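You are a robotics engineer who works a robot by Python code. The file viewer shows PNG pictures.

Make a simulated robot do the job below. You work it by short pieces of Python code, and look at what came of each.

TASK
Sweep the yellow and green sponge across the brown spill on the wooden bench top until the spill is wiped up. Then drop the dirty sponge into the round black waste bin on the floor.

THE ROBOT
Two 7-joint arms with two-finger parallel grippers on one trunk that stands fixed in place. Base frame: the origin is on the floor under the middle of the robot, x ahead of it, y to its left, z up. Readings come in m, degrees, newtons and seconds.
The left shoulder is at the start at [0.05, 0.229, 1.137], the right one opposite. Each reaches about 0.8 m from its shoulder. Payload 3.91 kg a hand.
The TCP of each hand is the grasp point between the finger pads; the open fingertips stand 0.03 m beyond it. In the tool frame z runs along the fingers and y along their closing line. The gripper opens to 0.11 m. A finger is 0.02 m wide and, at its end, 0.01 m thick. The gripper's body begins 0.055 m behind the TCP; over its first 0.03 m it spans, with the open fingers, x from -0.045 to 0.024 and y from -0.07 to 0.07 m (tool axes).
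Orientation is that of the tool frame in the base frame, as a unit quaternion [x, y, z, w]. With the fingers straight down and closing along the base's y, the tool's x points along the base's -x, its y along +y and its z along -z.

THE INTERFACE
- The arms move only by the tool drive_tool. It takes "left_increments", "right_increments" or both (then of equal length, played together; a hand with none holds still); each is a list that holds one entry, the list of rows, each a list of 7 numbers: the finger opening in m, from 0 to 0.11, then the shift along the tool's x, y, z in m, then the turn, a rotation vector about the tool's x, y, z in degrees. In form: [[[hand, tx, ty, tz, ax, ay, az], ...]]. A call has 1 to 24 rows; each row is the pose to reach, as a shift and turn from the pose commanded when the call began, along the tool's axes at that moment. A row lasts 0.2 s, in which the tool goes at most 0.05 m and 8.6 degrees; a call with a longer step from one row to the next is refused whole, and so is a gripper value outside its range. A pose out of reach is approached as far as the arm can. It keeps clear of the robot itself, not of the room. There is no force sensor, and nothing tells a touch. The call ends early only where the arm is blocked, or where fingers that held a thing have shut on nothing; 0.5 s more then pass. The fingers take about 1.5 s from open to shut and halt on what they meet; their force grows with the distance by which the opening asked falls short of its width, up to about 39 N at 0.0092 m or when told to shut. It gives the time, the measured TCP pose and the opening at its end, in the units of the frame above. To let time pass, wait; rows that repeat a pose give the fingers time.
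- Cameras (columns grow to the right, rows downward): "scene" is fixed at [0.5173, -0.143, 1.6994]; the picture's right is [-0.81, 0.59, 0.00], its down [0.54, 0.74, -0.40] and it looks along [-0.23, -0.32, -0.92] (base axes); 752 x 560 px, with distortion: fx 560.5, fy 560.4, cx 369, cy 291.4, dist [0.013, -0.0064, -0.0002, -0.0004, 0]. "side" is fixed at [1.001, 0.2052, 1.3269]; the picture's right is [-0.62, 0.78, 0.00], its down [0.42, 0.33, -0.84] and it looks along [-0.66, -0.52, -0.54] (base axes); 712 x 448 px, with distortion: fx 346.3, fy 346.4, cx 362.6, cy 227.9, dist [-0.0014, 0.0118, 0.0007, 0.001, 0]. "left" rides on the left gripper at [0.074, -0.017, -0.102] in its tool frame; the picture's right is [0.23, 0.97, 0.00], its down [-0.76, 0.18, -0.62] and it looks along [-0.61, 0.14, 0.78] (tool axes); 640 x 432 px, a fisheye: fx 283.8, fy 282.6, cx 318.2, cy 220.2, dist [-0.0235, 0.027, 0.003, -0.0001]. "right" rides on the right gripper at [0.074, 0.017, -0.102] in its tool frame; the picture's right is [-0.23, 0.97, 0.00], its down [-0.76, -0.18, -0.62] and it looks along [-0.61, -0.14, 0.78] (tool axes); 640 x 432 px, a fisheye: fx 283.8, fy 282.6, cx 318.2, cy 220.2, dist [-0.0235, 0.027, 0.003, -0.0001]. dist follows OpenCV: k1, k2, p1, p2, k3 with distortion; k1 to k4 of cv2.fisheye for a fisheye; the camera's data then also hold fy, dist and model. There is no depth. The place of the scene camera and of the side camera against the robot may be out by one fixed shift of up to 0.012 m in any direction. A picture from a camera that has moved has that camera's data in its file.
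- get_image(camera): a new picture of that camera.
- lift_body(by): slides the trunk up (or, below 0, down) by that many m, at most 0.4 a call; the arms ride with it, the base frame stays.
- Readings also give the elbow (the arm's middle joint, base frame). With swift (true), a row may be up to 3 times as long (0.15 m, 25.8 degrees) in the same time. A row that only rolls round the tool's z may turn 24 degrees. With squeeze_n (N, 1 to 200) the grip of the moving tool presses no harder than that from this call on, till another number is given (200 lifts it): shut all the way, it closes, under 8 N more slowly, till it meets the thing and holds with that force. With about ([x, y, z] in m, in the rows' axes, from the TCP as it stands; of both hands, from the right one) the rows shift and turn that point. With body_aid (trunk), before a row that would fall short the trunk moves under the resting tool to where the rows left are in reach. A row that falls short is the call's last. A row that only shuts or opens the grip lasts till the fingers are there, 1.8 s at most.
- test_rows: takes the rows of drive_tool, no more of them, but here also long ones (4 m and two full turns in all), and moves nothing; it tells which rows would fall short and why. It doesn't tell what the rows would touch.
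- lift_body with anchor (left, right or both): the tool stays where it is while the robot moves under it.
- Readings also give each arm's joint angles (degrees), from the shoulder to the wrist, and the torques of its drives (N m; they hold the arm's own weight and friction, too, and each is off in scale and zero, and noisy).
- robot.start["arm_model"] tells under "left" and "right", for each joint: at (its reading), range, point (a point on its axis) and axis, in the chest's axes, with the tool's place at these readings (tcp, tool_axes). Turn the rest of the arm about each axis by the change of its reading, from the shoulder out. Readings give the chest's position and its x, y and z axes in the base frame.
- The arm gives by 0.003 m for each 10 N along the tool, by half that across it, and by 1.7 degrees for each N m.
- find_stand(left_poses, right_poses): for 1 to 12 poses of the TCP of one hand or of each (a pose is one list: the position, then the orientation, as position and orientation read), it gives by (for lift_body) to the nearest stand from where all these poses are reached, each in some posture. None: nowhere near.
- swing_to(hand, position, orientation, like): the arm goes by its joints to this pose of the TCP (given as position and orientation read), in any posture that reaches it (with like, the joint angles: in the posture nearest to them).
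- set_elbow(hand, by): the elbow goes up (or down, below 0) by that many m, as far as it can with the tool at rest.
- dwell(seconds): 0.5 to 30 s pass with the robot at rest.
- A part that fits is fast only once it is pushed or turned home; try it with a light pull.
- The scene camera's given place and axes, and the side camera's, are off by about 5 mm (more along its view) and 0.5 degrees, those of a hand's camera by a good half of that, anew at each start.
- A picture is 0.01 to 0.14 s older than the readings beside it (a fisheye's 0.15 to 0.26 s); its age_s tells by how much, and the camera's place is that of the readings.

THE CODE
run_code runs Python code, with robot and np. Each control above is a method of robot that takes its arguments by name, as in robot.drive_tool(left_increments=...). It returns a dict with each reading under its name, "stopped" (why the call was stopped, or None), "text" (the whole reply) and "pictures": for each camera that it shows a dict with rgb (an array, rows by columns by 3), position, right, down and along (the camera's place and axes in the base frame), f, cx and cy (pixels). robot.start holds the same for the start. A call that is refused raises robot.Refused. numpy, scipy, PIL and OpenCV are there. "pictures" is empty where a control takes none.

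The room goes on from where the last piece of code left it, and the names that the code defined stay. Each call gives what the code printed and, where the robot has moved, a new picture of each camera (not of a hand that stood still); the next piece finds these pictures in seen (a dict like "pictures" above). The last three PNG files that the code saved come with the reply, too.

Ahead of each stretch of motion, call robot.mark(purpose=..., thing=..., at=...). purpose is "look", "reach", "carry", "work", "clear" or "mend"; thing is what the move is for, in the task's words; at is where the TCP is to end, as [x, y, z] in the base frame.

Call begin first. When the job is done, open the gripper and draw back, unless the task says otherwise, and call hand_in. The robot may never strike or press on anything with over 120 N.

Request:
begin()

```text
The code runs in /workdir/runs/start0.
time: 0.0
left_position: [0.4499, -0.0029, 1.1549]
left_orientation: [-0.001, 1.0, -0.001, -0.001]
left_opening: 0.11
left_joint angles: [110.9, 9.1, -80.1, 75.5, -72.6, 107.3, -109.1]
left_joint torques: [13.43, 1.37, 5.81, -1.82, 0.07, -0.01, -0.02]
left_elbow: [0.3406, 0.2599, 1.2511]
right_position: [0.2585, -0.3273, 1.1625]
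right_orientation: [0.0, 1.0, 0.0, 0.0]
right_opening: 0.1101
right_joint angles: [13.2, 112.3, 24.2, 125.4, -48.9, 104.8, -136.7]
right_joint torques: [3.6, 7.81, 4.77, -3.05, 0.01, 0.09, -0.04]
right_elbow: [0.0388, -0.5141, 1.2631]
trunk travel left (down, up): [-0.357, 0.146]
chest position: [0.0011, -0.0006, 1.1377]
chest axes: [[1.0, 0.0, 0.0], [0.0, 1.0, 0.0], [0.0, 0.0, 1.0]]
at 0 s; pictures: scene, right, left, side
```

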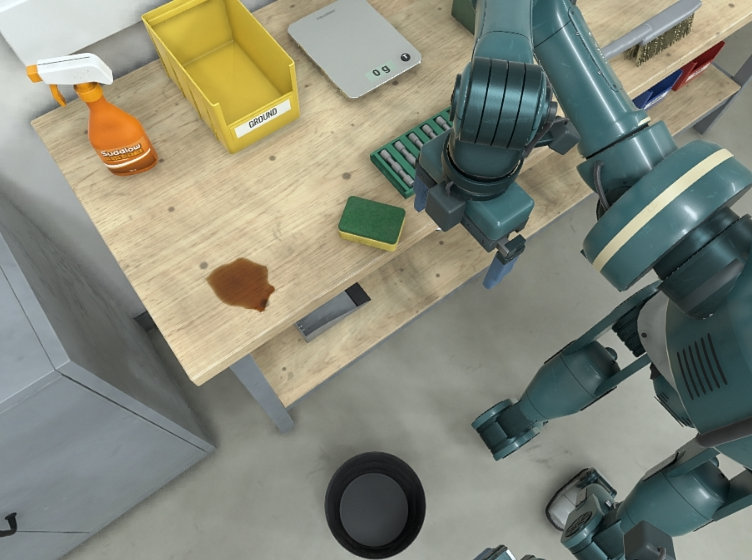

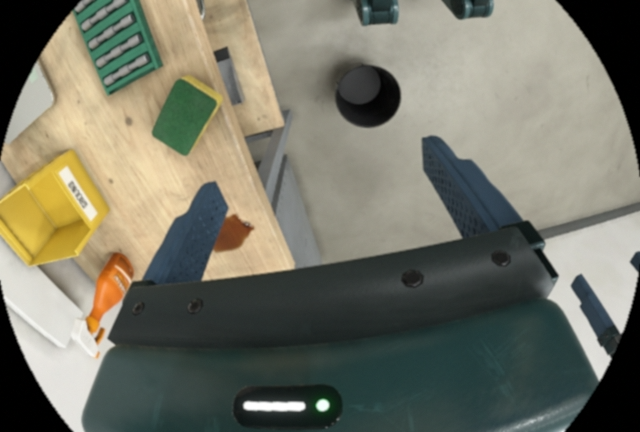

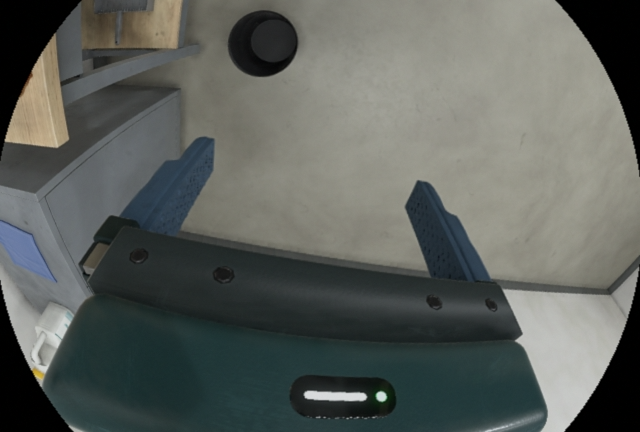

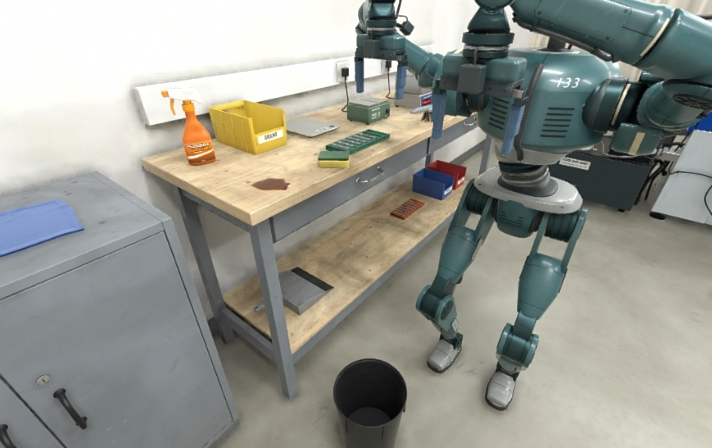

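```python
import cv2, json
from PIL import Image
from scipy.spatial.transform import Rotation as Rot
S=robot.start
print(S.keys())
P={k:v for k,v in S['pictures'].items()}
for k,v in P.items():
    print(k,{a:b for a,b in v.items() if a!='rgb'})
print(S['arm_model'])
def crop(p,box,sc,name):
    im=Image.fromarray(p['rgb']).crop(box); im=im.resize((im.width*sc,im.height*sc),Image.BICUBIC); im.save(name)
crop(P['scene'],(180,160,440,340),4,'a.png')
crop(P['side'],(230,120,400,230),6,'b.png')
crop(P['right'],(120,50,300,280),4,'c.png')
```

```text
dict_keys(['stopped', 'text', 'time', 'left_position', 'left_orientation', 'left_opening', 'left_joint angles', 'left_joint torques', 'left_elbow', 'right_position', 'right_orientation', 'right_opening', 'right_joint angles', 'right_joint torques', 'right_elbow', 'trunk travel left (down, up)', 'chest position', 'chest axes', 'pictures', 'arm_model'])
scene {'position': array([ 0.5173, -0.143 ,  1.6994]), 'right': array([-0.8061,  0.5918,  0.    ]), 'down': array([ 0.5435,  0.7404, -0.3954]), 'along': array([-0.234 , -0.3187, -0.9185]), 'f': 560.5, 'cx': 369.0, 'cy': 291.4, 'fy': 560.4, 'dist': array([ 0.013 , -0.0064, -0.0002, -0.0004,  0.    ]), 'model': 'radial', 'age_s': 0.108}
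right {'position': array([ 0.1842, -0.3089,  1.2642]), 'right': array([0.2287, 0.9735, 0.0014]), 'down': array([ 0.7608, -0.1798,  0.6237]), 'along': array([ 0.6073, -0.1415, -0.7817]), 'f': 283.8, 'cx': 318.2, 'cy': 220.2, 'fy': 282.6, 'dist': array([-0.0235,  0.027 ,  0.003 , -0.0001]), 'model': 'fisheye', 'age_s': 0.184}
left {'position': array([ 0.3759, -0.0211,  1.2572]), 'right': array([-0.2288,  0.9735,  0.0011]), 'down': array([0.7622, 0.1784, 0.6222]), 'along': array([ 0.6056,  0.1432, -0.7828]), 'f': 283.8, 'cx': 318.2, 'cy': 220.2, 'fy': 282.6, 'dist': array([-0.0235,  0.027 ,  0.003 , -0.0001]), 'model': 'fisheye', 'age_s': 0.239}
side {'position': array([1.001 , 0.2052, 1.3269]), 'right': array([-0.6213,  0.7835,  0.    ]), 'down': array([ 0.4211,  0.334 , -0.8433]), 'along': array([-0.6607, -0.524 , -0.5375]), 'f': 346.3, 'cx': 362.6, 'cy': 227.9, 'fy': 346.4, 'dist': array([-0.0014,  0.0118,  0.0007,  0.001 ,  0.    ]), 'model': 'radial', 'age_s': 0.13}
{'left': {'at': [110.86, 9.13, -80.06, 75.47, -72.57, 107.33, -109.08], 'range': [[-66.0, 170.0], [-23.0, 147.0], [-147.0, 147.0], [2.0, 144.0], [-164.0, 164.0], [-115.0, 115.0], [-172.0, 172.0]], 'point': [[0.05, 0.1646, 0.0], [0.05, 0.229, 0.0], [0.1358, 0.2438, 0.0327], [0.3377, 0.2587, 0.1133], [0.3852, 0.1801, 0.1477], [0.4491, -0.0038, 0.2085], [0.4492, -0.0038, 0.1535]], 'axis': [[0.0, -1.0, 0.0], [-0.3561, 0.0, 0.9344], [-0.9226, -0.1587, -0.3516], [0.3764, -0.1704, -0.9107], [-0.3134, 0.9016, -0.2982], [0.9446, 0.3283, 0.0], [-0.0001, 0.0004, 1.0]], 'slides': [False, False, False, False, False, False, False], 'tcp': [0.4492, -0.0039, 0.0185], 'tool_axes': [[-1.0, -0.0015, -0.0001], [-0.0015, 1.0, -0.0004], [0.0001, -0.0004, -1.0]]}, 'right': {'at': [13.16, 112.35, 24.18, 125.45, -48.87, 104.77, -136.68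], 'range': [[-66.0, 170.0], [-23.0, 147.0], [-147.0, 147.0], [2.0, 144.0], [-164.0, 164.0], [-115.0, 115.0], [-172.0, 172.0]], 'point': [[0.05, -0.1646, 0.0], [0.05, -0.229, 0.0], [0.0419, -0.315, 0.0344], [0.0392, -0.5126, 0.1263], [0.1146, -0.4622, 0.1635], [0.2582, -0.3269, 0.2155], [0.2582, -0.3269, 0.1605]], 'axis': [[0.0, -1.0, 0.0], [-0.9737, 0.0, -0.2277], [-0.0866, -0.9249, 0.3702], [-0.591, 0.3469, 0.7283], [0.7036, 0.6633, 0.255], [-0.686, 0.7276, -0.0001], [0.0, -0.0001, -1.0]], 'slides': [False, False, False, False, False, False, False], 'tcp': [0.2582, -0.3269, 0.0255], 'tool_axes': [[-1.0, 0.0001, 0.0], [0.0001, 1.0, -0.0001], [0.0, -0.0001, -1.0]]}}
at 0 s; pictures: a.png, b.png, c.png
```

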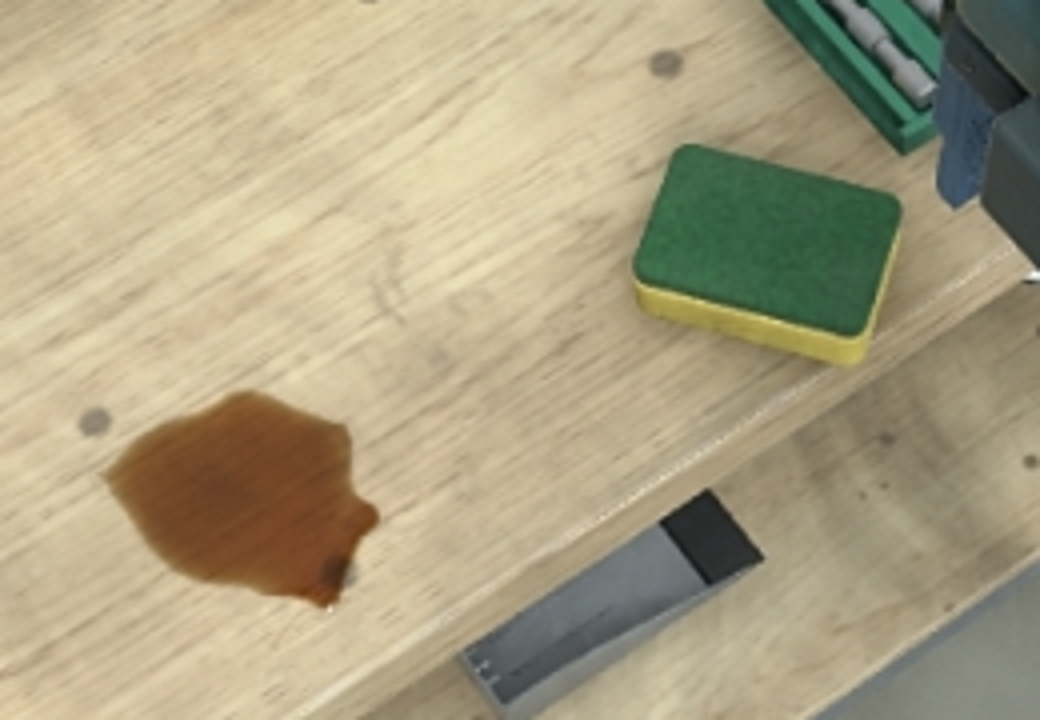

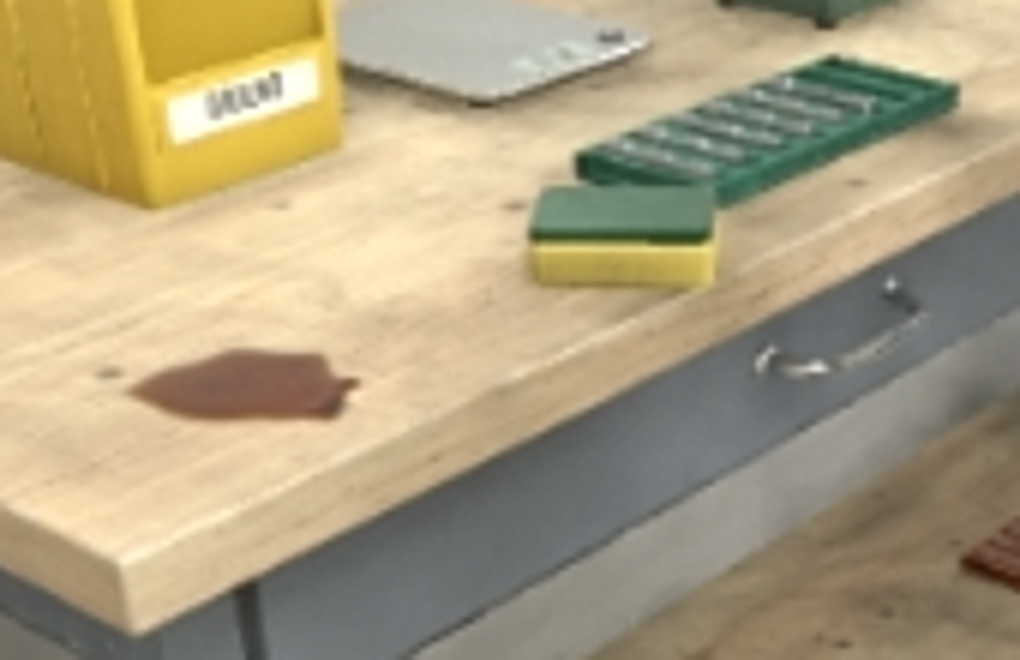

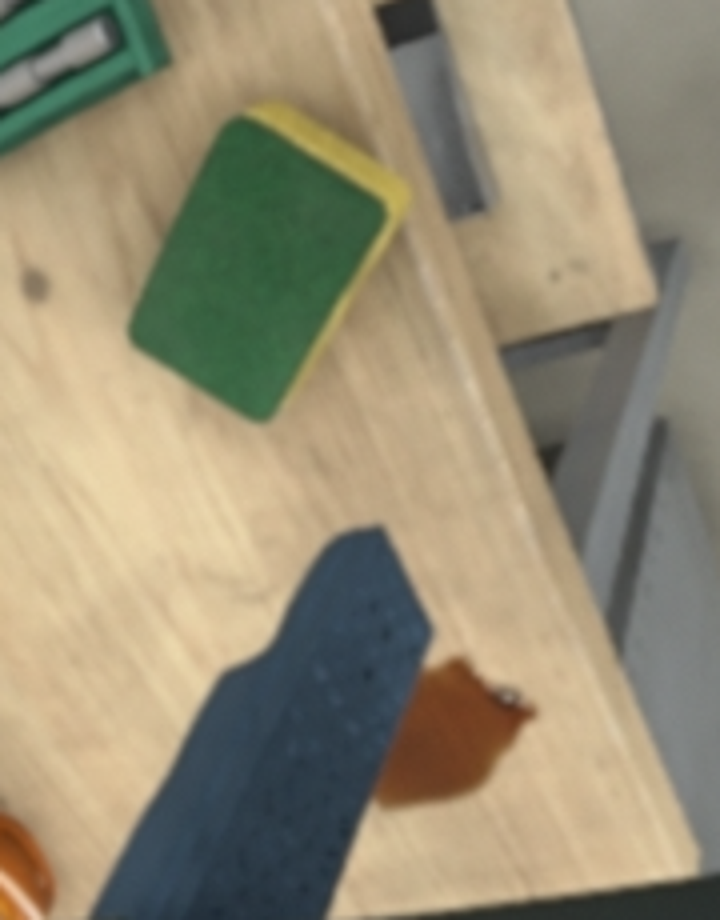

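```python
def ray(p,uv):
    K=np.array([[p['f'],0,p['cx']],[0,p.get('fy',p['f']),p['cy']],[0,0,1.]])
    pts=np.array(uv,float).reshape(1,1,2)
    if p['model']=='fisheye': n=cv2.fisheye.undistortPoints(pts,K,np.array(p['dist'],float))
    else: n=cv2.undistortPoints(pts,K,np.array(p['dist'],float))
    x,y=n.ravel()
    d=x*p['right']+y*p['down']+p['along']
    return np.array(p['position']),d/np.linalg.norm(d)
def proj(p,X):
    X=np.atleast_2d(X)-p['position']
    c=np.stack([X@p['right'],X@p['down'],X@p['along']],1)
    K=np.array([[p['f'],0,p['cx']],[0,p.get('fy',p['f']),p['cy']],[0,0,1.]])
    if p['model']=='fisheye': u,_=cv2.fisheye.projectPoints(c.reshape(-1,1,3),np.zeros(3),np.zeros(3),K,np.array(p['dist'],float))
    else: u,_=cv2.projectPoints(c,np.zeros(3),np.zeros(3),K,np.array(p['dist'],float))
    return u.reshape(-1,2)
def tri(rs):
    A=np.zeros((3,3));b=np.zeros(3)
    for o,d in rs:
        M=np.eye(3)-np.outer(d,d);A+=M;b+=M@o
    X=np.linalg.solve(A,b)
    return X,[round(float(np.linalg.norm(np.cross(X-o,d))),4) for o,d in rs]
def onz(p,uv,z):
    o,d=ray(p,uv);return o+d*(z-o[2])/d[2]
def un(uv,box,sc): return (box[0]+(uv[0]+.5)/sc-.5, box[1]+(uv[1]+.5)/sc-.5)
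sc=lambda uv: un(uv,(180,160),4); sd=lambda uv: un(uv,(230,120),6); rt=lambda uv: un(uv,(120,50),4)
np.set_printoptions(precision=4,suppress=True)
pts={'knot1':((94,422),(109,373),None),'knot2':((665,64),(513,206),(35,286)),'tip':((106,476),(130,392),None),'nub':((378,517),(360,382),(463,657)),
'nub2':((330,606),(333,417),(535,712)),
'spA':((680,140),(541,186),(125,335)),'spB':((908,195),(714,186),(236,110)),'spC':((863,340),(714,237),(392,210)),'spD':((630,275),(528,237),(265,427)),
'spCb':((862,368),(714,288),(414,192)),
'tray':((903,153),None,(172,62))}
for k,(a,b,c) in pts.items():
    rs={}
    if a: rs['sc']=ray(P['scene'],sc(a))
    if b: rs['sd']=ray(P['side'],sd(b))
    if c: rs['rt']=ray(P['right'],rt(c))
    print(k,*tri(list(rs.values())))
    if len(rs)==3:
        print('    sc/sd',*tri([rs['sc'],rs['sd']]),' sc/rt',*tri([rs['sc'],rs['rt']]),' sd/rt',*tri([rs['sd'],rs['rt']]))
crop(P['scene'],(300,430,450,560),5,'a.png')
crop(P['side'],(310,340,430,448),6,'b.png')
crop(P['left'],(210,0,320,90),6,'c.png')
```

```text
knot1 [ 0.4993 -0.6073  0.9096] [0.001, 0.001]
knot2 [ 0.2166 -0.6168  0.9022] [0.0025, 0.0069, 0.0068]
    sc/sd [ 0.2235 -0.6129  0.9099] [0.0024, 0.0024]  sc/rt [ 0.213  -0.625   0.8849] [0.0006, 0.0006]  sd/rt [ 0.2149 -0.6179  0.9023] [0.0067, 0.0067]
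tip [ 0.5064 -0.5834  0.9097] [0.0001, 0.0001]
nub [ 0.4274 -0.5102  0.9019] [0.0028, 0.0055, 0.0064]
    sc/sd [ 0.4316 -0.5076  0.9091] [0.0009, 0.0009]  sc/rt [ 0.4292 -0.5134  0.8901] [0.0021, 0.0021]  sd/rt [ 0.4254 -0.5102  0.9024] [0.0057, 0.0057]
nub2 [ 0.4619 -0.4896  0.9031] [0.0031, 0.0054, 0.0061]
    sc/sd [ 0.466  -0.4867  0.9105] [0.0009, 0.0009]  sc/rt [ 0.4643 -0.4924  0.8915] [0.0017, 0.0017]  sd/rt [ 0.4596 -0.49    0.9035] [0.0054, 0.0054]
spA [ 0.2447 -0.5641  0.9336] [0.0023, 0.007, 0.0074]
    sc/sd [ 0.2511 -0.5613  0.941 ] [0.0022, 0.0022]  sc/rt [ 0.2422 -0.5708  0.9174] [0.0016, 0.0016]  sd/rt [ 0.2433 -0.5645  0.9339] [0.0071, 0.0071]
spB [ 0.1891 -0.4881  0.9365] [0.0011, 0.0072, 0.0075]
    sc/sd [ 0.1942 -0.488   0.9414] [0.003, 0.003]  sc/rt [ 0.1845 -0.4921  0.921 ] [0.0025, 0.0025]  sd/rt [ 0.1884 -0.4883  0.9366] [0.0073, 0.0073]
spC [ 0.2386 -0.4497  0.9322] [0.0036, 0.0049, 0.0057]
    sc/sd [ 0.2454 -0.4469  0.9386] [0.0012, 0.0012]  sc/rt [ 0.2364 -0.4543  0.915 ] [0.001, 0.001]  sd/rt [ 0.2363 -0.4504  0.9329] [0.0049, 0.0049]
spD [ 0.2953 -0.5268  0.9304] [0.0026, 0.0051, 0.0056]
    sc/sd [ 0.3005 -0.524   0.9367] [0.0012, 0.0012]  sc/rt [ 0.2947 -0.5313  0.9176] [0.0011, 0.0011]  sd/rt [ 0.2936 -0.5271  0.9308] [0.0051, 0.0051]
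spCb [ 0.2382 -0.4508  0.905 ] [0.0024, 0.0044, 0.0046]
    sc/sd [ 0.2432 -0.449   0.9098] [0.0016, 0.0016]  sc/rt [ 0.2363 -0.4536  0.8923] [0.0009, 0.0009]  sd/rt [ 0.2367 -0.4516  0.9053] [0.0043, 0.0043]
tray [ 0.158  -0.5269  0.8851] [0.0016, 0.0016]
at 0 s; pictures: a.png, b.png, c.png
```

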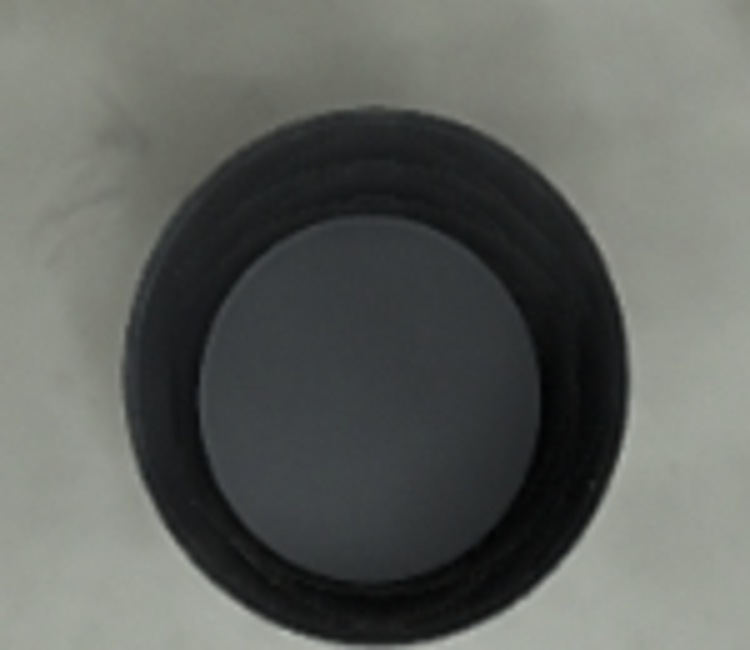

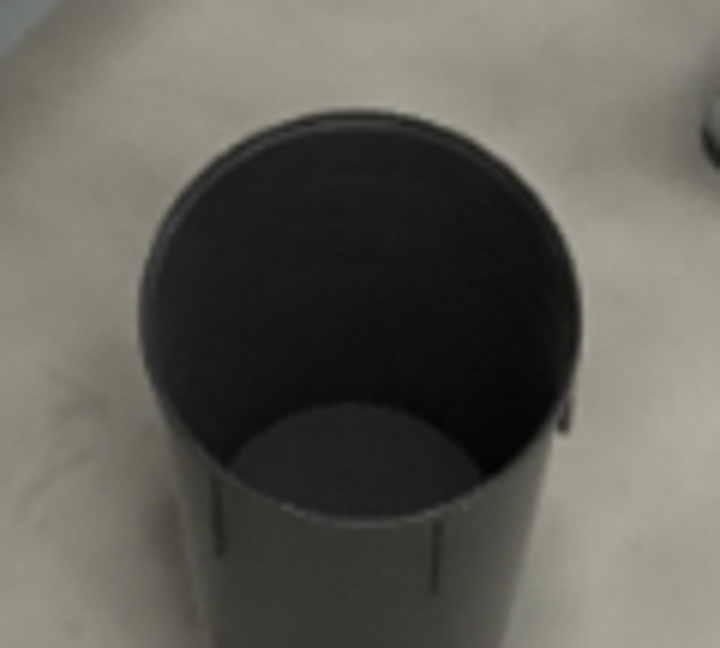

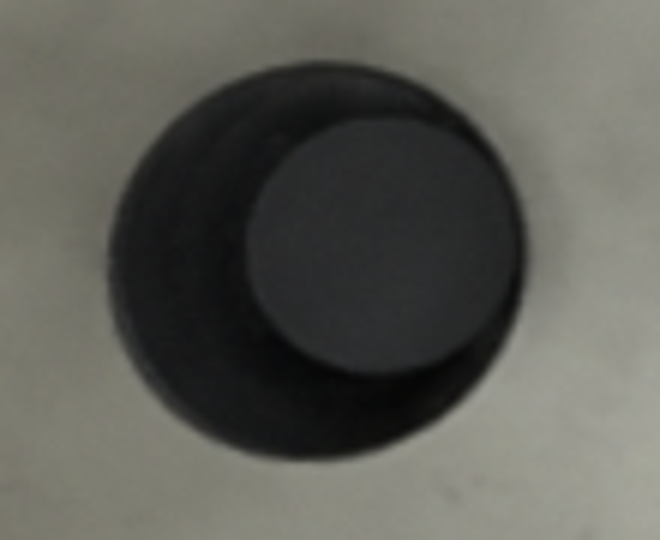

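```python
def fingerpts(pos,q,op):
    R=Rot.from_quat(q).as_matrix();out=[]
    for s in(-1,1):
        for x in(-.01,.01):
            for y in(0,.01):
                out.append(np.array(pos)+R@np.array([x,s*(op/2+y),.03]))
    return np.array(out)
def overlay(p,box,s,X,name,col=(255,0,0)):
    im=Image.fromarray(p['rgb']).crop(box); im=np.array(im.resize((im.width*s,im.height*s),Image.BICUBIC))
    for u in proj(p,X):
        cv2.circle(im,(int((u[0]+.5-box[0])*s),int((u[1]+.5-box[1])*s)),2,col,-1)
    Image.fromarray(im).save(name)
F=np.vstack([fingerpts(S['right_position'],S['right_orientation'],.11),fingerpts(S['left_position'],S['left_orientation'],.11)])
overlay(P['scene'],(395,160,545,305),7,F,'a.png')
overlay(P['side'],(340,45,540,170),6,F,'b.png')
overlay(P['right'],(160,110,640,330),3,F,'c.png')
```

```text
at 0 s; pictures: a.png, b.png, c.png
```

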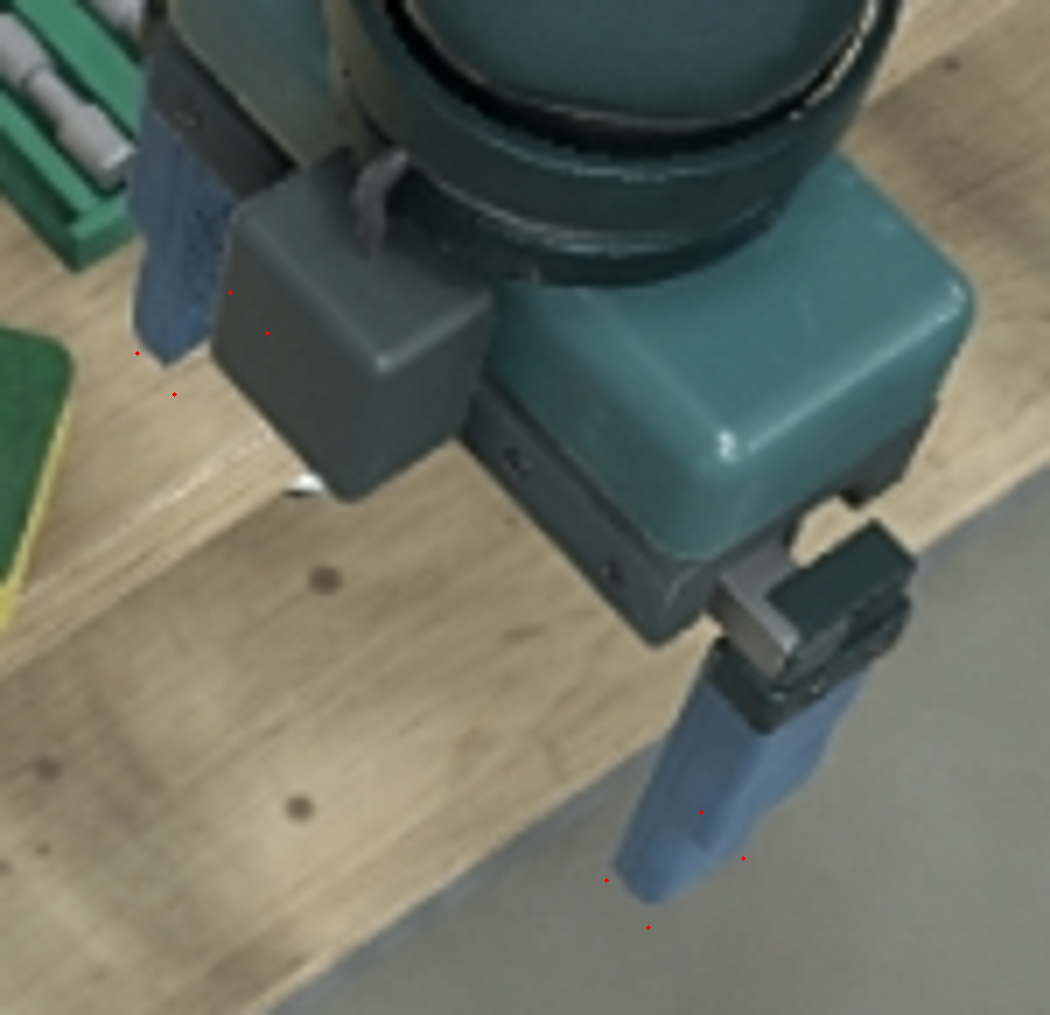

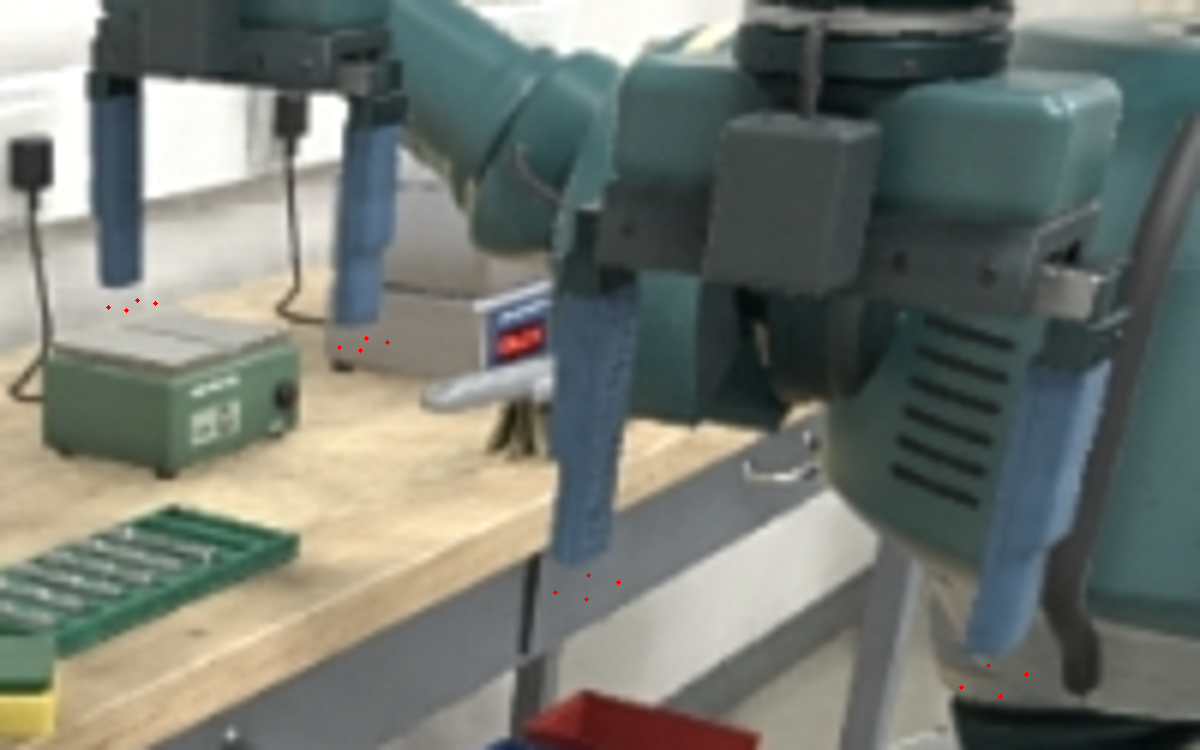

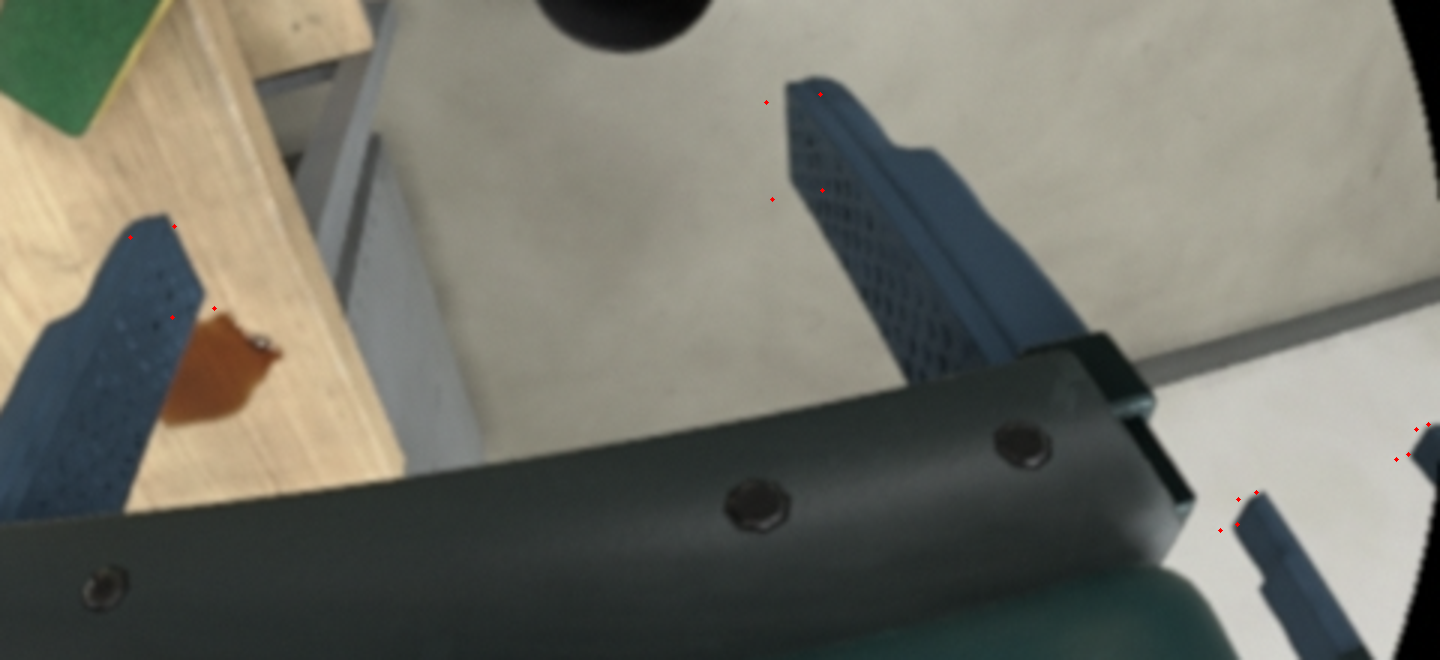

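```python
from scipy.optimize import least_squares
def adj(p,dp,dr,local=False):
    q=dict(p)
    B=np.stack([p['right'],p['down'],p['along']],1)
    B2=B@Rot.from_rotvec(dr).as_matrix()
    q['right'],q['down'],q['along']=B2.T
    q['position']=p['position']+(B@dp if local else dp)
    return q
views={'sc':('scene',P['scene']),'sd':('side',P['side']),'rt':('right',P['right'])}
obs=[] # (view,name,uv,sigma)
for k,(a,b,c) in pts.items():
    sg=1.0 if k.startswith('sp') else .6
    if a: obs.append(('sc',k,sc(a),sg))
    if b: obs.append(('sd',k,sd(b),sg))
    if c: obs.append(('rt',k,rt(c),sg))
plane=['knot1','knot2','tip','nub','nub2','spCb','tray']
top=['spA','spB','spC','spD']
def tp(side,v,r=S):
    return lambda L:np.array(r[side+'_position'])+Rot.from_quat(r[side+'_orientation']).apply([v[0],v[1],L])
fobs=[('sc',tp('right',(-.01,-.055)),un((167,368),(395,160),7),1),
('sc',tp('right',(-.01,.055)),un((610,868),(395,160),7),1),
('sc',tp('right',(-.01,.065)),un((650,910),(395,160),7),1.5),
('sd',tp('right',(0,-.06)),un((121,284),(340,45),6),.7),
('sd',tp('right',(0,.06)),un((356,321),(340,45),6),.7),
('sd',tp('left',(0,-.06)),un((581,556),(340,45),6),.8),
('sd',tp('left',(0,.06)),un((995,645),(340,45),6),.8),
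('rt',tp('right',(.01,-.055)),un((167,213),(160,110),3),1.5),
('rt',tp('right',(-.01,-.055)),un((206,295),(160,110),3),1.5),
('rt',tp('right',(.01,.055)),un((785,84),(160,110),3),1.5),
('rt',tp('right',(-.01,.055)),un((790,180),(160,110),3),1.5)]
def BA():
    names=sorted({o[1] for o in obs})
    X0=[tri([ray(views[o[0]][1],o[2]) for o in obs if o[1]==n])[0] for n in names]
    def cams(x):
        out={}
        for v,(c,p) in views.items(): out[v]=fix(c,p,x)
        return out
    def res(x):
        C=cams(x);X=dict(zip(names,x[24:].reshape(-1,3)));r=[]
        for v,n,uv,s in obs: r+=list((proj(C[v],X[n])[0]-uv)/s)
        for v,f,uv,s in fobs: r+=list((proj(C[v],f(x[23]))[0]-uv)/s)
        r+=list(x[0:3]/.006)+list(x[3:6]/[.004,.004,.007])+list(x[6:9]/.007)+list(x[9:12]/[.004,.004,.007])+list(x[12:15]/.007)+list(x[15:18]/[.0025,.0025,.004])+list(x[18:21]/.004)
        r+=[(X[n][2]-x[21])/.0005 for n in plane]+[(X[n][2]-x[22])/.0005 for n in top]+[(x[23]-.03)/.001]
        return np.array(r)
    x0=np.r_[np.zeros(21),.9,.93,.03,np.ravel(X0)]
    s=least_squares(res,x0,x_scale=.01,loss='soft_l1')
    cov=np.linalg.inv(s.jac.T@s.jac)
    print('cost',s.cost,'bench',s.x[21],'+-',cov[21,21]**.5,'top',s.x[22],'L',s.x[23]);print(s.x[:21].reshape(-1,3))
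    return s.x,dict(zip(names,s.x[24:].reshape(-1,3)))
def fix(c,p,x):
    if c=='scene': q=adj(p,x[3:6],x[6:9],True);q['position']=q['position']+x[:3]
    elif c=='side': q=adj(p,x[9:12],x[12:15],True);q['position']=q['position']+x[:3]
    elif c=='right': q=adj(p,x[15:18],x[18:21],True)
    else: q=p
    return q
cal,W=BA()
for k,v in W.items():print(k,v)
C={k:fix(k,P[k],cal) for k in P}
# bin rim circle
rim={'scene':[un(u,(300,430),5) for u in[(375,105),(122,380),(630,375),(375,645),(195,185),(555,185),(200,575),(555,570)]],
'side':[un(u,(310,340),6) for u in[(360,108),(139,315),(582,320),(370,527),(222,470),(500,478)]],
'left':[un(u,(210,0),6) for u in[(325,61),(108,275),(527,250),(310,461)]]}
def rr(x): return [np.linalg.norm(onz(C[k],u,x[2])[:2]-x[:2])-x[3] for k in rim for u in rim[k]]
s=least_squares(rr,[.45,-.2,.3,.11]);print('bin',s.x,np.abs(s.fun).max());BIN=s.x
```

```text
cost 8.690376361405455 bench 0.8993777178846369 +- 0.002364150866338125 top 0.9283867739211371 L 0.029842405291167492
[[-0.0012 -0.0001 -0.0084]
 [ 0.0012  0.0006  0.0065]
 [ 0.0022  0.0004  0.0002]
 [-0.0008  0.0004  0.0011]
 [-0.0005  0.0044  0.0018]
 [-0.0009  0.0018  0.0063]
 [-0.0015 -0.     -0.0011]]
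knot1 [ 0.4941 -0.6069  0.8994]
knot2 [ 0.218  -0.6119  0.8993]
nub [ 0.4267 -0.5071  0.8993]
nub2 [ 0.461  -0.4872  0.8994]
spA [ 0.2456 -0.561   0.9284]
spB [ 0.1896 -0.4866  0.9285]
spC [ 0.24   -0.4479  0.9283]
spCb [ 0.2395 -0.4498  0.8994]
spD [ 0.2962 -0.523   0.9283]
tip [ 0.5016 -0.5835  0.8994]
tray [ 0.1651 -0.5176  0.8994]
bin [ 0.4584 -0.1919  0.2663  0.1198] 0.00698214019387694
at 0 s; pictures: none, as the robot has not moved
```

```python
from scipy.spatial.transform import Slerp
ZB=0.8995
def topview(p,z=ZB,x0=.10,x1=.66,y0=-.72,y1=-.40,res=.0005):
    xs=np.arange(x0,x1,res);ys=np.arange(y1,y0,-res)
    X,Y=np.meshgrid(xs,ys);u=proj(p,np.stack([X.ravel(),Y.ravel(),np.full(X.size,z)],1)).astype(np.float32)
    return cv2.remap(p['rgb'],u[:,0].reshape(X.shape),u[:,1].reshape(X.shape),cv2.INTER_CUBIC),X,Y
tv,GX,GY=topview(C['scene'])
h=cv2.cvtColor(tv,cv2.COLOR_RGB2HSV)
m=(h[...,1]>110)&(GX>.38)&(GX<.56)&(GY<-.46)&(GY>-.63)
SP=np.c_[GX[m],GY[m]];print('spill',SP.min(0),SP.max(0),SP.mean(0))
def grid(im,x0=.10,y1=-.40,res=.0005):
    im=im.copy()
    for x in np.arange(.1,.7,.05):
        c=int((x-x0)/res);cv2.line(im,(c,0),(c,12),(255,0,0),1);cv2.putText(im,'%.2f'%x,(c,25),0,.4,(255,0,0))
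    for y in np.arange(-.7,-.4,.05):
        c=int((y1-y)/res);cv2.line(im,(0,c),(12,c),(255,0,0),1);cv2.putText(im,'%.2f'%y,(14,c),0,.4,(255,0,0))
    return im
Image.fromarray(grid(tv)).save('a.png')
ctr=np.mean([W[k] for k in top],0)
lg=(W['spB']-W['spA']+W['spC']-W['spD'])/2
yaw=np.degrees(np.arctan2(lg[1],lg[0]))-90
print(ctr,yaw)
def ori(yaw): return Rot.from_euler('z',yaw-90,degrees=True)*Rot.from_quat([0,1,0,0])  # yaw = direction of closing line
cmd=[np.array(S['right_position']),Rot.from_quat(S['right_orientation'])]
def rows(poses):
    p0,R0=cmd
    return [[[float(g)]+[float(v) for v in R0.inv().apply(np.array(p)-p0)]+[float(v) for v in (R0.inv()*R).as_rotvec(degrees=True)] for p,R,g in poses]]
def show(r):
    print({k:r[k] for k in r if k.startswith('right') or k in('stopped','time','chest position')})
def go(poses,**kw):
    r=robot.drive_tool(right_increments=rows(poses),**kw)
    if r['stopped'] is None: cmd[0]=np.array(poses[-1][0],float);cmd[1]=poses[-1][1]
    else: print(r['text']);cmd[0]=np.array(r['right_position']);cmd[1]=Rot.from_quat(r['right_orientation'])
    show(r);return r
t=robot.test_rows(right_increments=rows([([ctr[0],ctr[1],1.0],ori(yaw),.095),([ctr[0],ctr[1],.937],ori(yaw),.095),([.37,-.53,.96],ori(0),.06),([.37,-.56,.935],ori(0),.06),([.55,-.56,.935],ori(0),.06),([.55,-.51,.935],ori(0),.06),([.46,-.19,1.0],ori(0),.06),([.46,-.19,.7],ori(0),.06),([.46,-.19,.55],ori(0),.06)]))
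print(t['text'])
```

```text
spill [ 0.417 -0.59 ] [ 0.5025 -0.487 ] [ 0.462  -0.5441]
[ 0.2428 -0.5046  0.9284] 36.907200942669405
every row is in reach
at 0 s; pictures: scene, side, a.png
```

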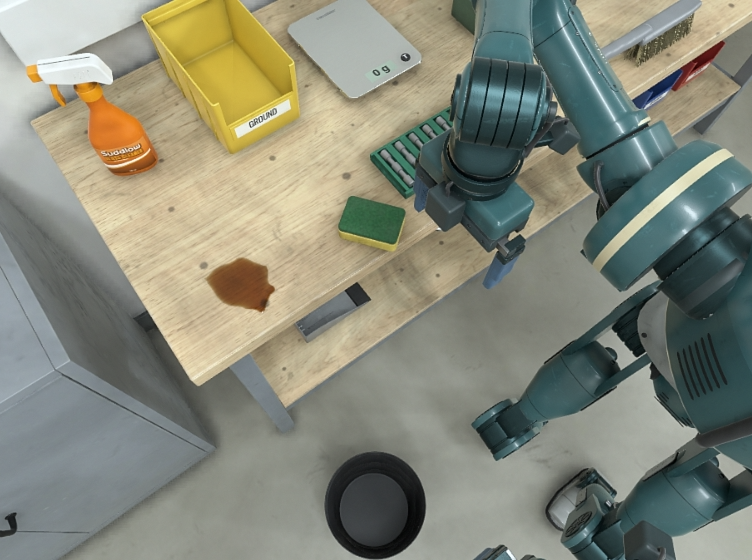

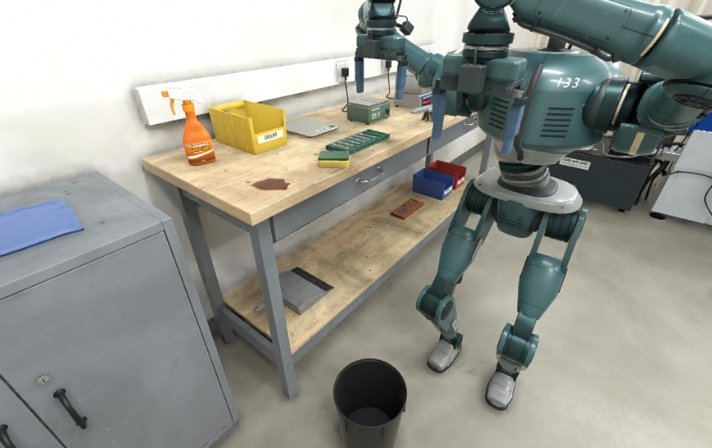

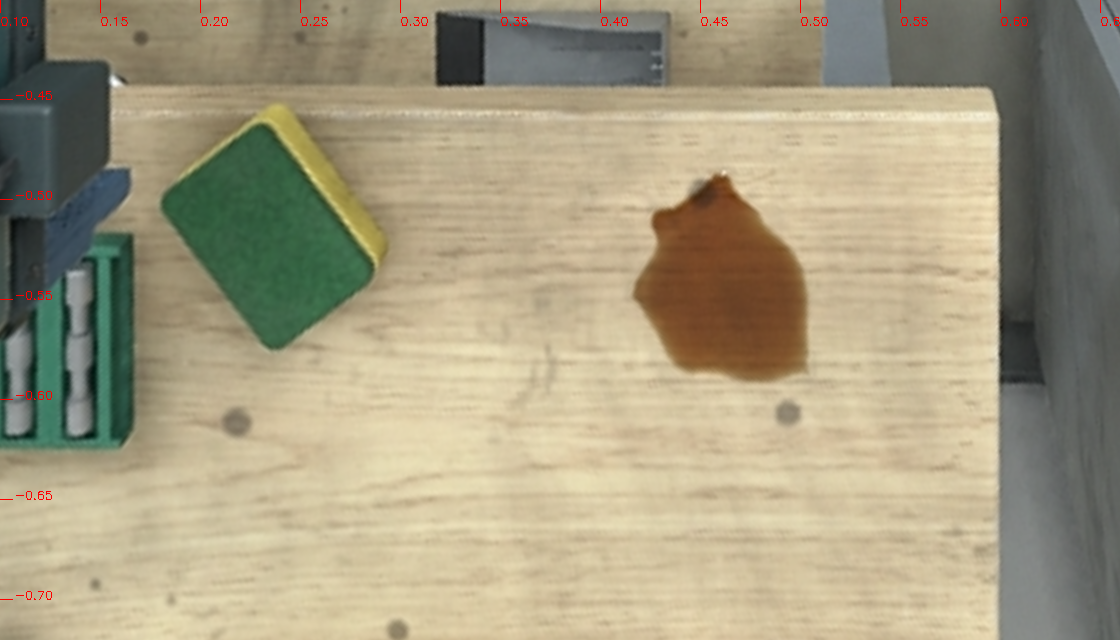

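```python
def ease(n,a=.3):
    t=np.arange(1,n+1)/n; v=1/(1-a)
    return np.where(t<a,v*t*t/(2*a),np.where(t>1-a,1-v*(1-t)**2/(2*a),v*(t-a/2)))
def bez(Ps,s):
    Ps=[np.array(p,float) for p in Ps]
    while len(Ps)>1: Ps=[(1-s)*a+s*b for a,b in zip(Ps,Ps[1:])]
    return Ps[0]
pre=np.array([ctr[0],ctr[1],.995])
p0=cmd[0].copy()
path=[(bez([p0,[ctr[0],ctr[1],1.10],pre],s),ori(90+(yaw-90)*s),.11-.015*s) for s in ease(10)]
robot.mark(purpose='reach',thing='yellow and green sponge',at=[float(ctr[0]),float(ctr[1]),.938])
r=go(path)
R1=r;V1={k:robot.get_image(camera=k)['pictures'][k] for k in('right','scene','side')}
X=np.array([W[k] for k in W])
overlay(fix('right',V1['right'],cal),(120,40,560,330),3,X,'a.png')
F=fingerpts(r['right_position'],r['right_orientation'],r['right_opening'])
overlay(fix('side',V1['side'],cal),(280,100,400,190),8,np.vstack([X,F]),'b.png')
```

```text
{'stopped': None, 'time': 2.5, 'right_position': [0.2428, -0.503, 0.9951], 'right_orientation': [0.447, 0.894, -0.001, 0.0], 'right_opening': 0.0959, 'right_joint angles': [45.0, 122.3, -53.9, 120.0, -72.3, 75.9, -123.9], 'right_joint torques': [1.24, 7.53, 6.18, -1.74, 0.11, 0.16, -0.01], 'right_elbow': [-0.0491, -0.4992, 1.2527], "right joints allow a turn about the tool's z of": [320.0, -50.0], 'chest position': [0.0011, -0.0006, 1.1375]}
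at 2 s; pictures: scene, right, side, a.png, b.png
```

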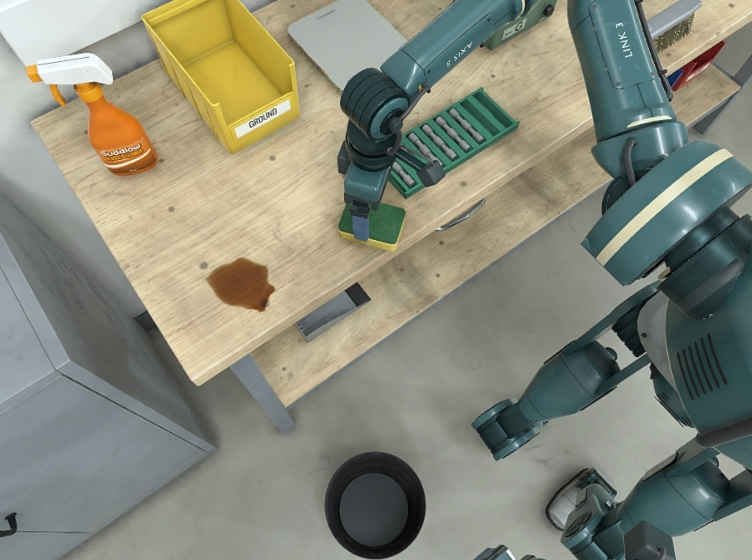

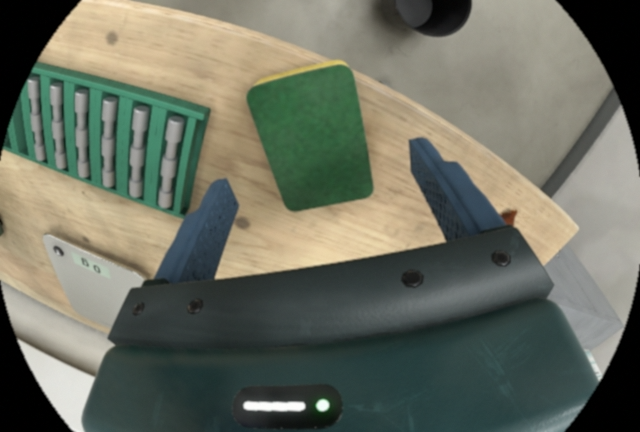

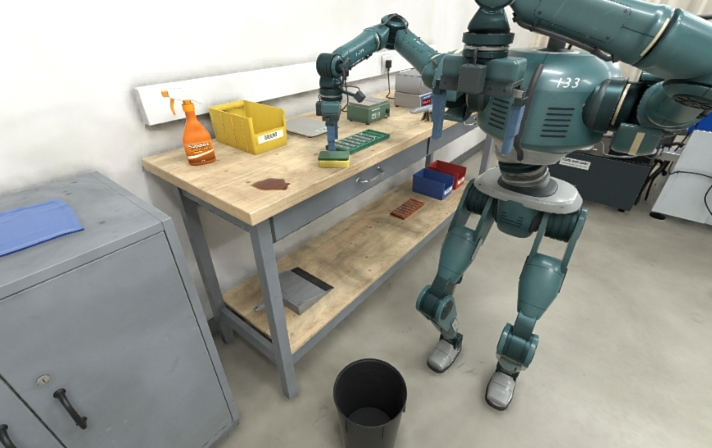

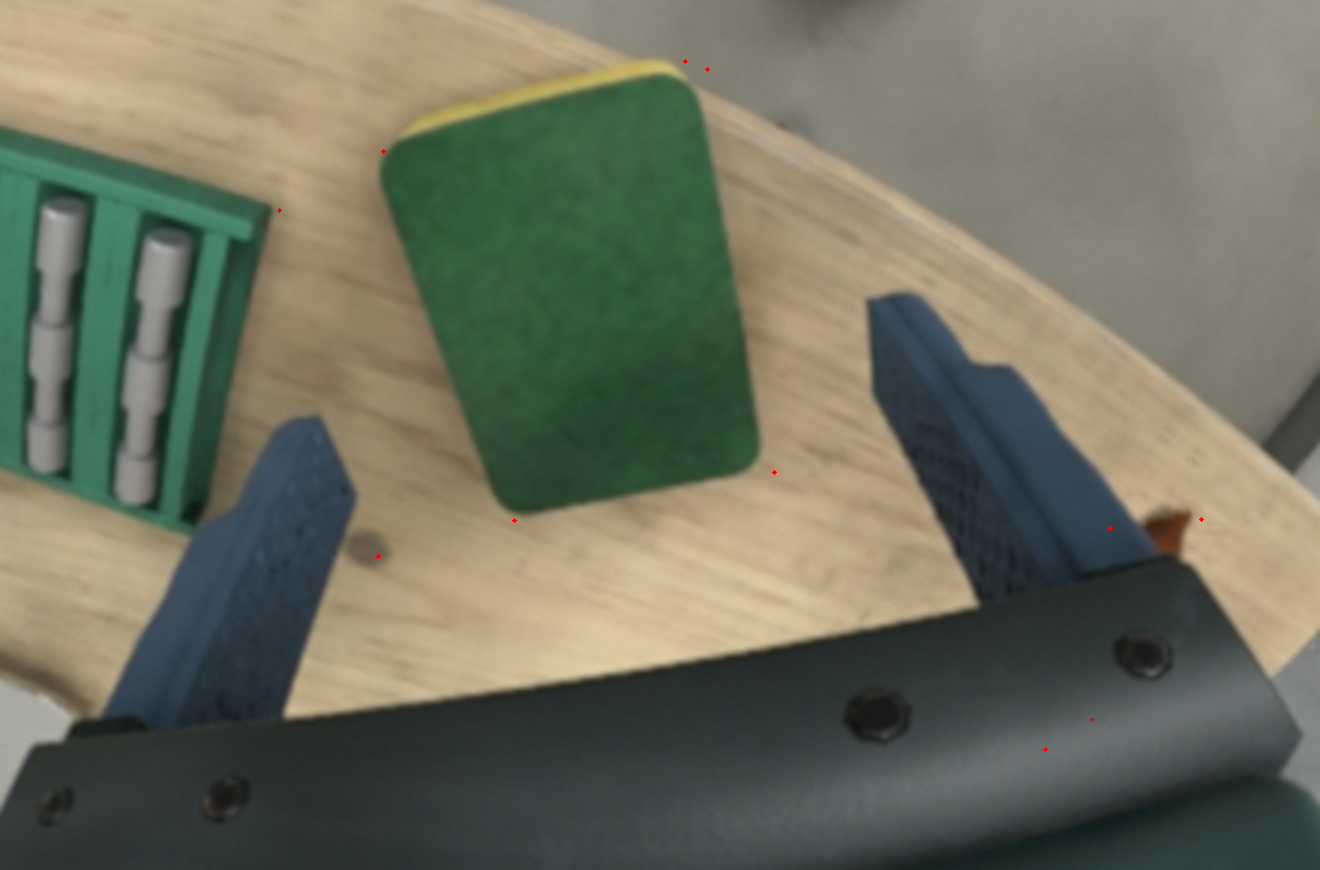

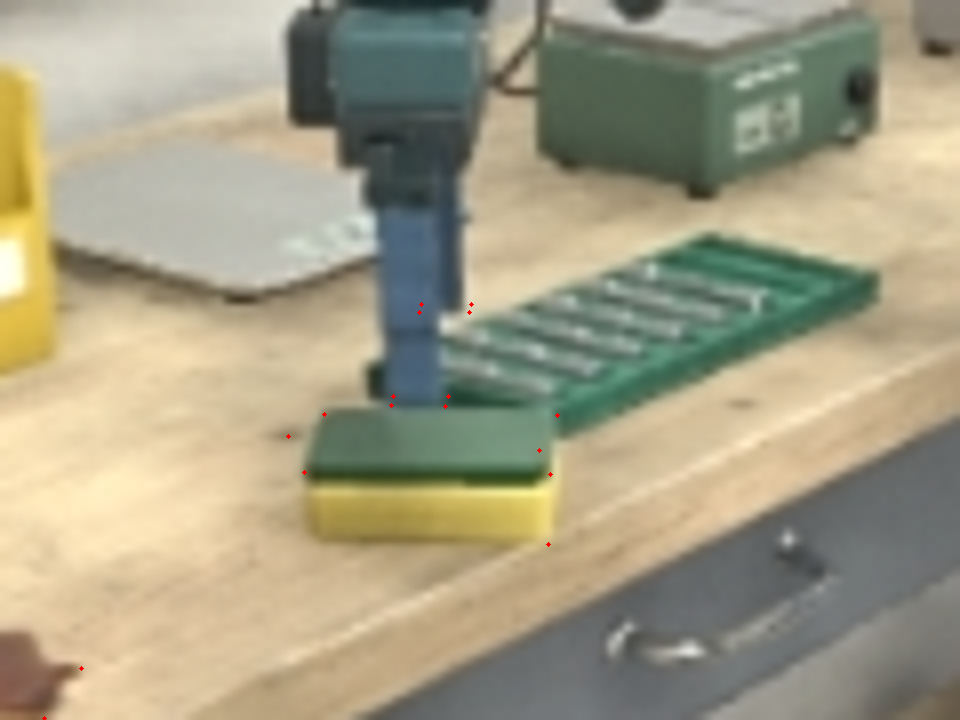

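```python
views['r1']=('right',V1['right'])
u1=lambda uv:un(uv,(120,40),3)
obs+=[('r1','knot2',u1((369,548)),.6),('r1','nub2',u1((1192,511)),.8),('r1','tray',u1((272,206)),1),
('r1','spA',u1((505,517)),1.5),('r1','spB',u1((375,150)),1.5),('r1','spC',u1((695,68)),1.5),('r1','spD',u1((764,468)),1.5)]
fobs+=[('sd',tp('right',(0,.055),R1),un((413,406),(280,100),8),.7),('sd',tp('right',(.01,-.048),R1),un((463,310),(280,100),8),.7)]
cal,W=BA()
for k,v in W.items():print(k,v)
ctr=np.mean([W[k] for k in top],0)
lg=(W['spB']-W['spA']+W['spC']-W['spD'])/2
yaw=np.degrees(np.arctan2(lg[1],lg[0]))-90
print(ctr,yaw)
c1=fix('right',V1['right'],cal)
tv,_,_=topview(c1,z=ctr[2]);Image.fromarray(grid(tv)).save('a.png')
h=cv2.cvtColor(tv,cv2.COLOR_RGB2HSV);m=(h[...,0]>40)&(h[...,0]<80)&(h[...,1]>70)&(GX>.18)&(GX<.32)&(GY>-.58)
print(cv2.minAreaRect((np.c_[GX[m],GY[m]]*1000).astype(np.float32)))
```

```text
cost 14.173463056602714 bench 0.8975997819691762 +- 0.0018585410967517227 top 0.927223620411518 L 0.029880653586823916
[[ 0.0005 -0.0018 -0.0088]
 [ 0.0003  0.0006  0.0066]
 [ 0.0021  0.006   0.0016]
 [-0.001   0.0004  0.0012]
 [-0.0003  0.0085  0.0002]
 [-0.0007  0.0026  0.005 ]
 [ 0.0031  0.0002  0.0037]]
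knot1 [ 0.4921 -0.6069  0.8976]
knot2 [ 0.2148 -0.6113  0.8975]
nub [ 0.4251 -0.507   0.8976]
nub2 [ 0.4593 -0.4872  0.8976]
spA [ 0.2435 -0.5609  0.9273]
spB [ 0.1877 -0.4863  0.9273]
spC [ 0.2385 -0.4476  0.9272]
spCb [ 0.2376 -0.4493  0.8977]
spD [ 0.2944 -0.5229  0.9272]
tip [ 0.4996 -0.5836  0.8976]
tray [ 0.1626 -0.5169  0.8976]
[ 0.241  -0.5044  0.9272] 36.70151355863432
((254.818359375, -481.1985168457031), (115.76737976074219, 114.8597183227539), 36.988765716552734)
at 2 s; pictures: a.png
```

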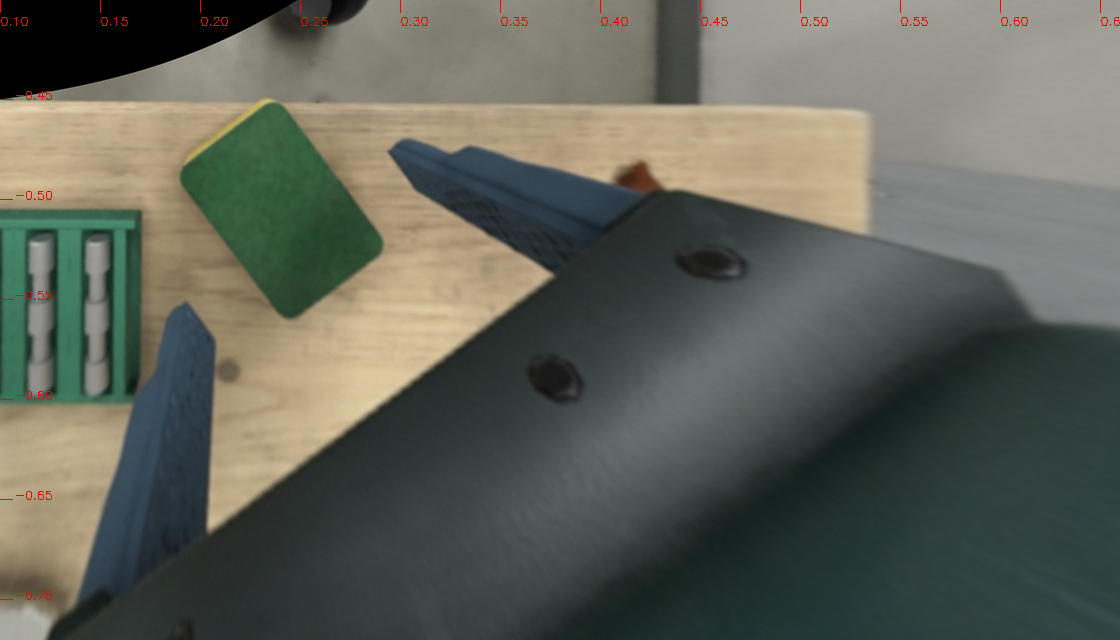

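```python
ZB=.8976;ZG=.937
g=np.array([.241,-.505,ZG]);p0=cmd[0].copy();Rg=cmd[1]
robot.mark(purpose='reach',thing='yellow and green sponge',at=g.tolist())
path=[(p0+(g-p0)*s,Rg,.095) for s in ease(5)]+[(g,Rg,0.0)]
r=go(path,squeeze_n=25);R2=r
V2={k:robot.get_image(camera=k)['pictures'][k] for k in('right','scene','side')}
crop(V2['side'],(280,100,400,190),8,'b.png')
```

```text
{'stopped': None, 'time': 7.1, 'right_position': [0.2401, -0.5045, 0.9377], 'right_orientation': [0.447, 0.895, -0.001, 0.0], 'right_opening': 0.0272, 'right_joint angles': [42.6, 119.6, -62.1, 120.9, -78.4, 66.5, -122.3], 'right_joint torques': [0.91, 7.59, 5.13, -0.62, 0.0, 0.04, -0.01], 'right_elbow': [-0.0364, -0.5081, 1.2447], "right joints allow a turn about the tool's z of": [330.0, -50.0], 'chest position': [0.001, -0.0004, 1.1375]}
at 7 s; pictures: scene, right, side, b.png
```

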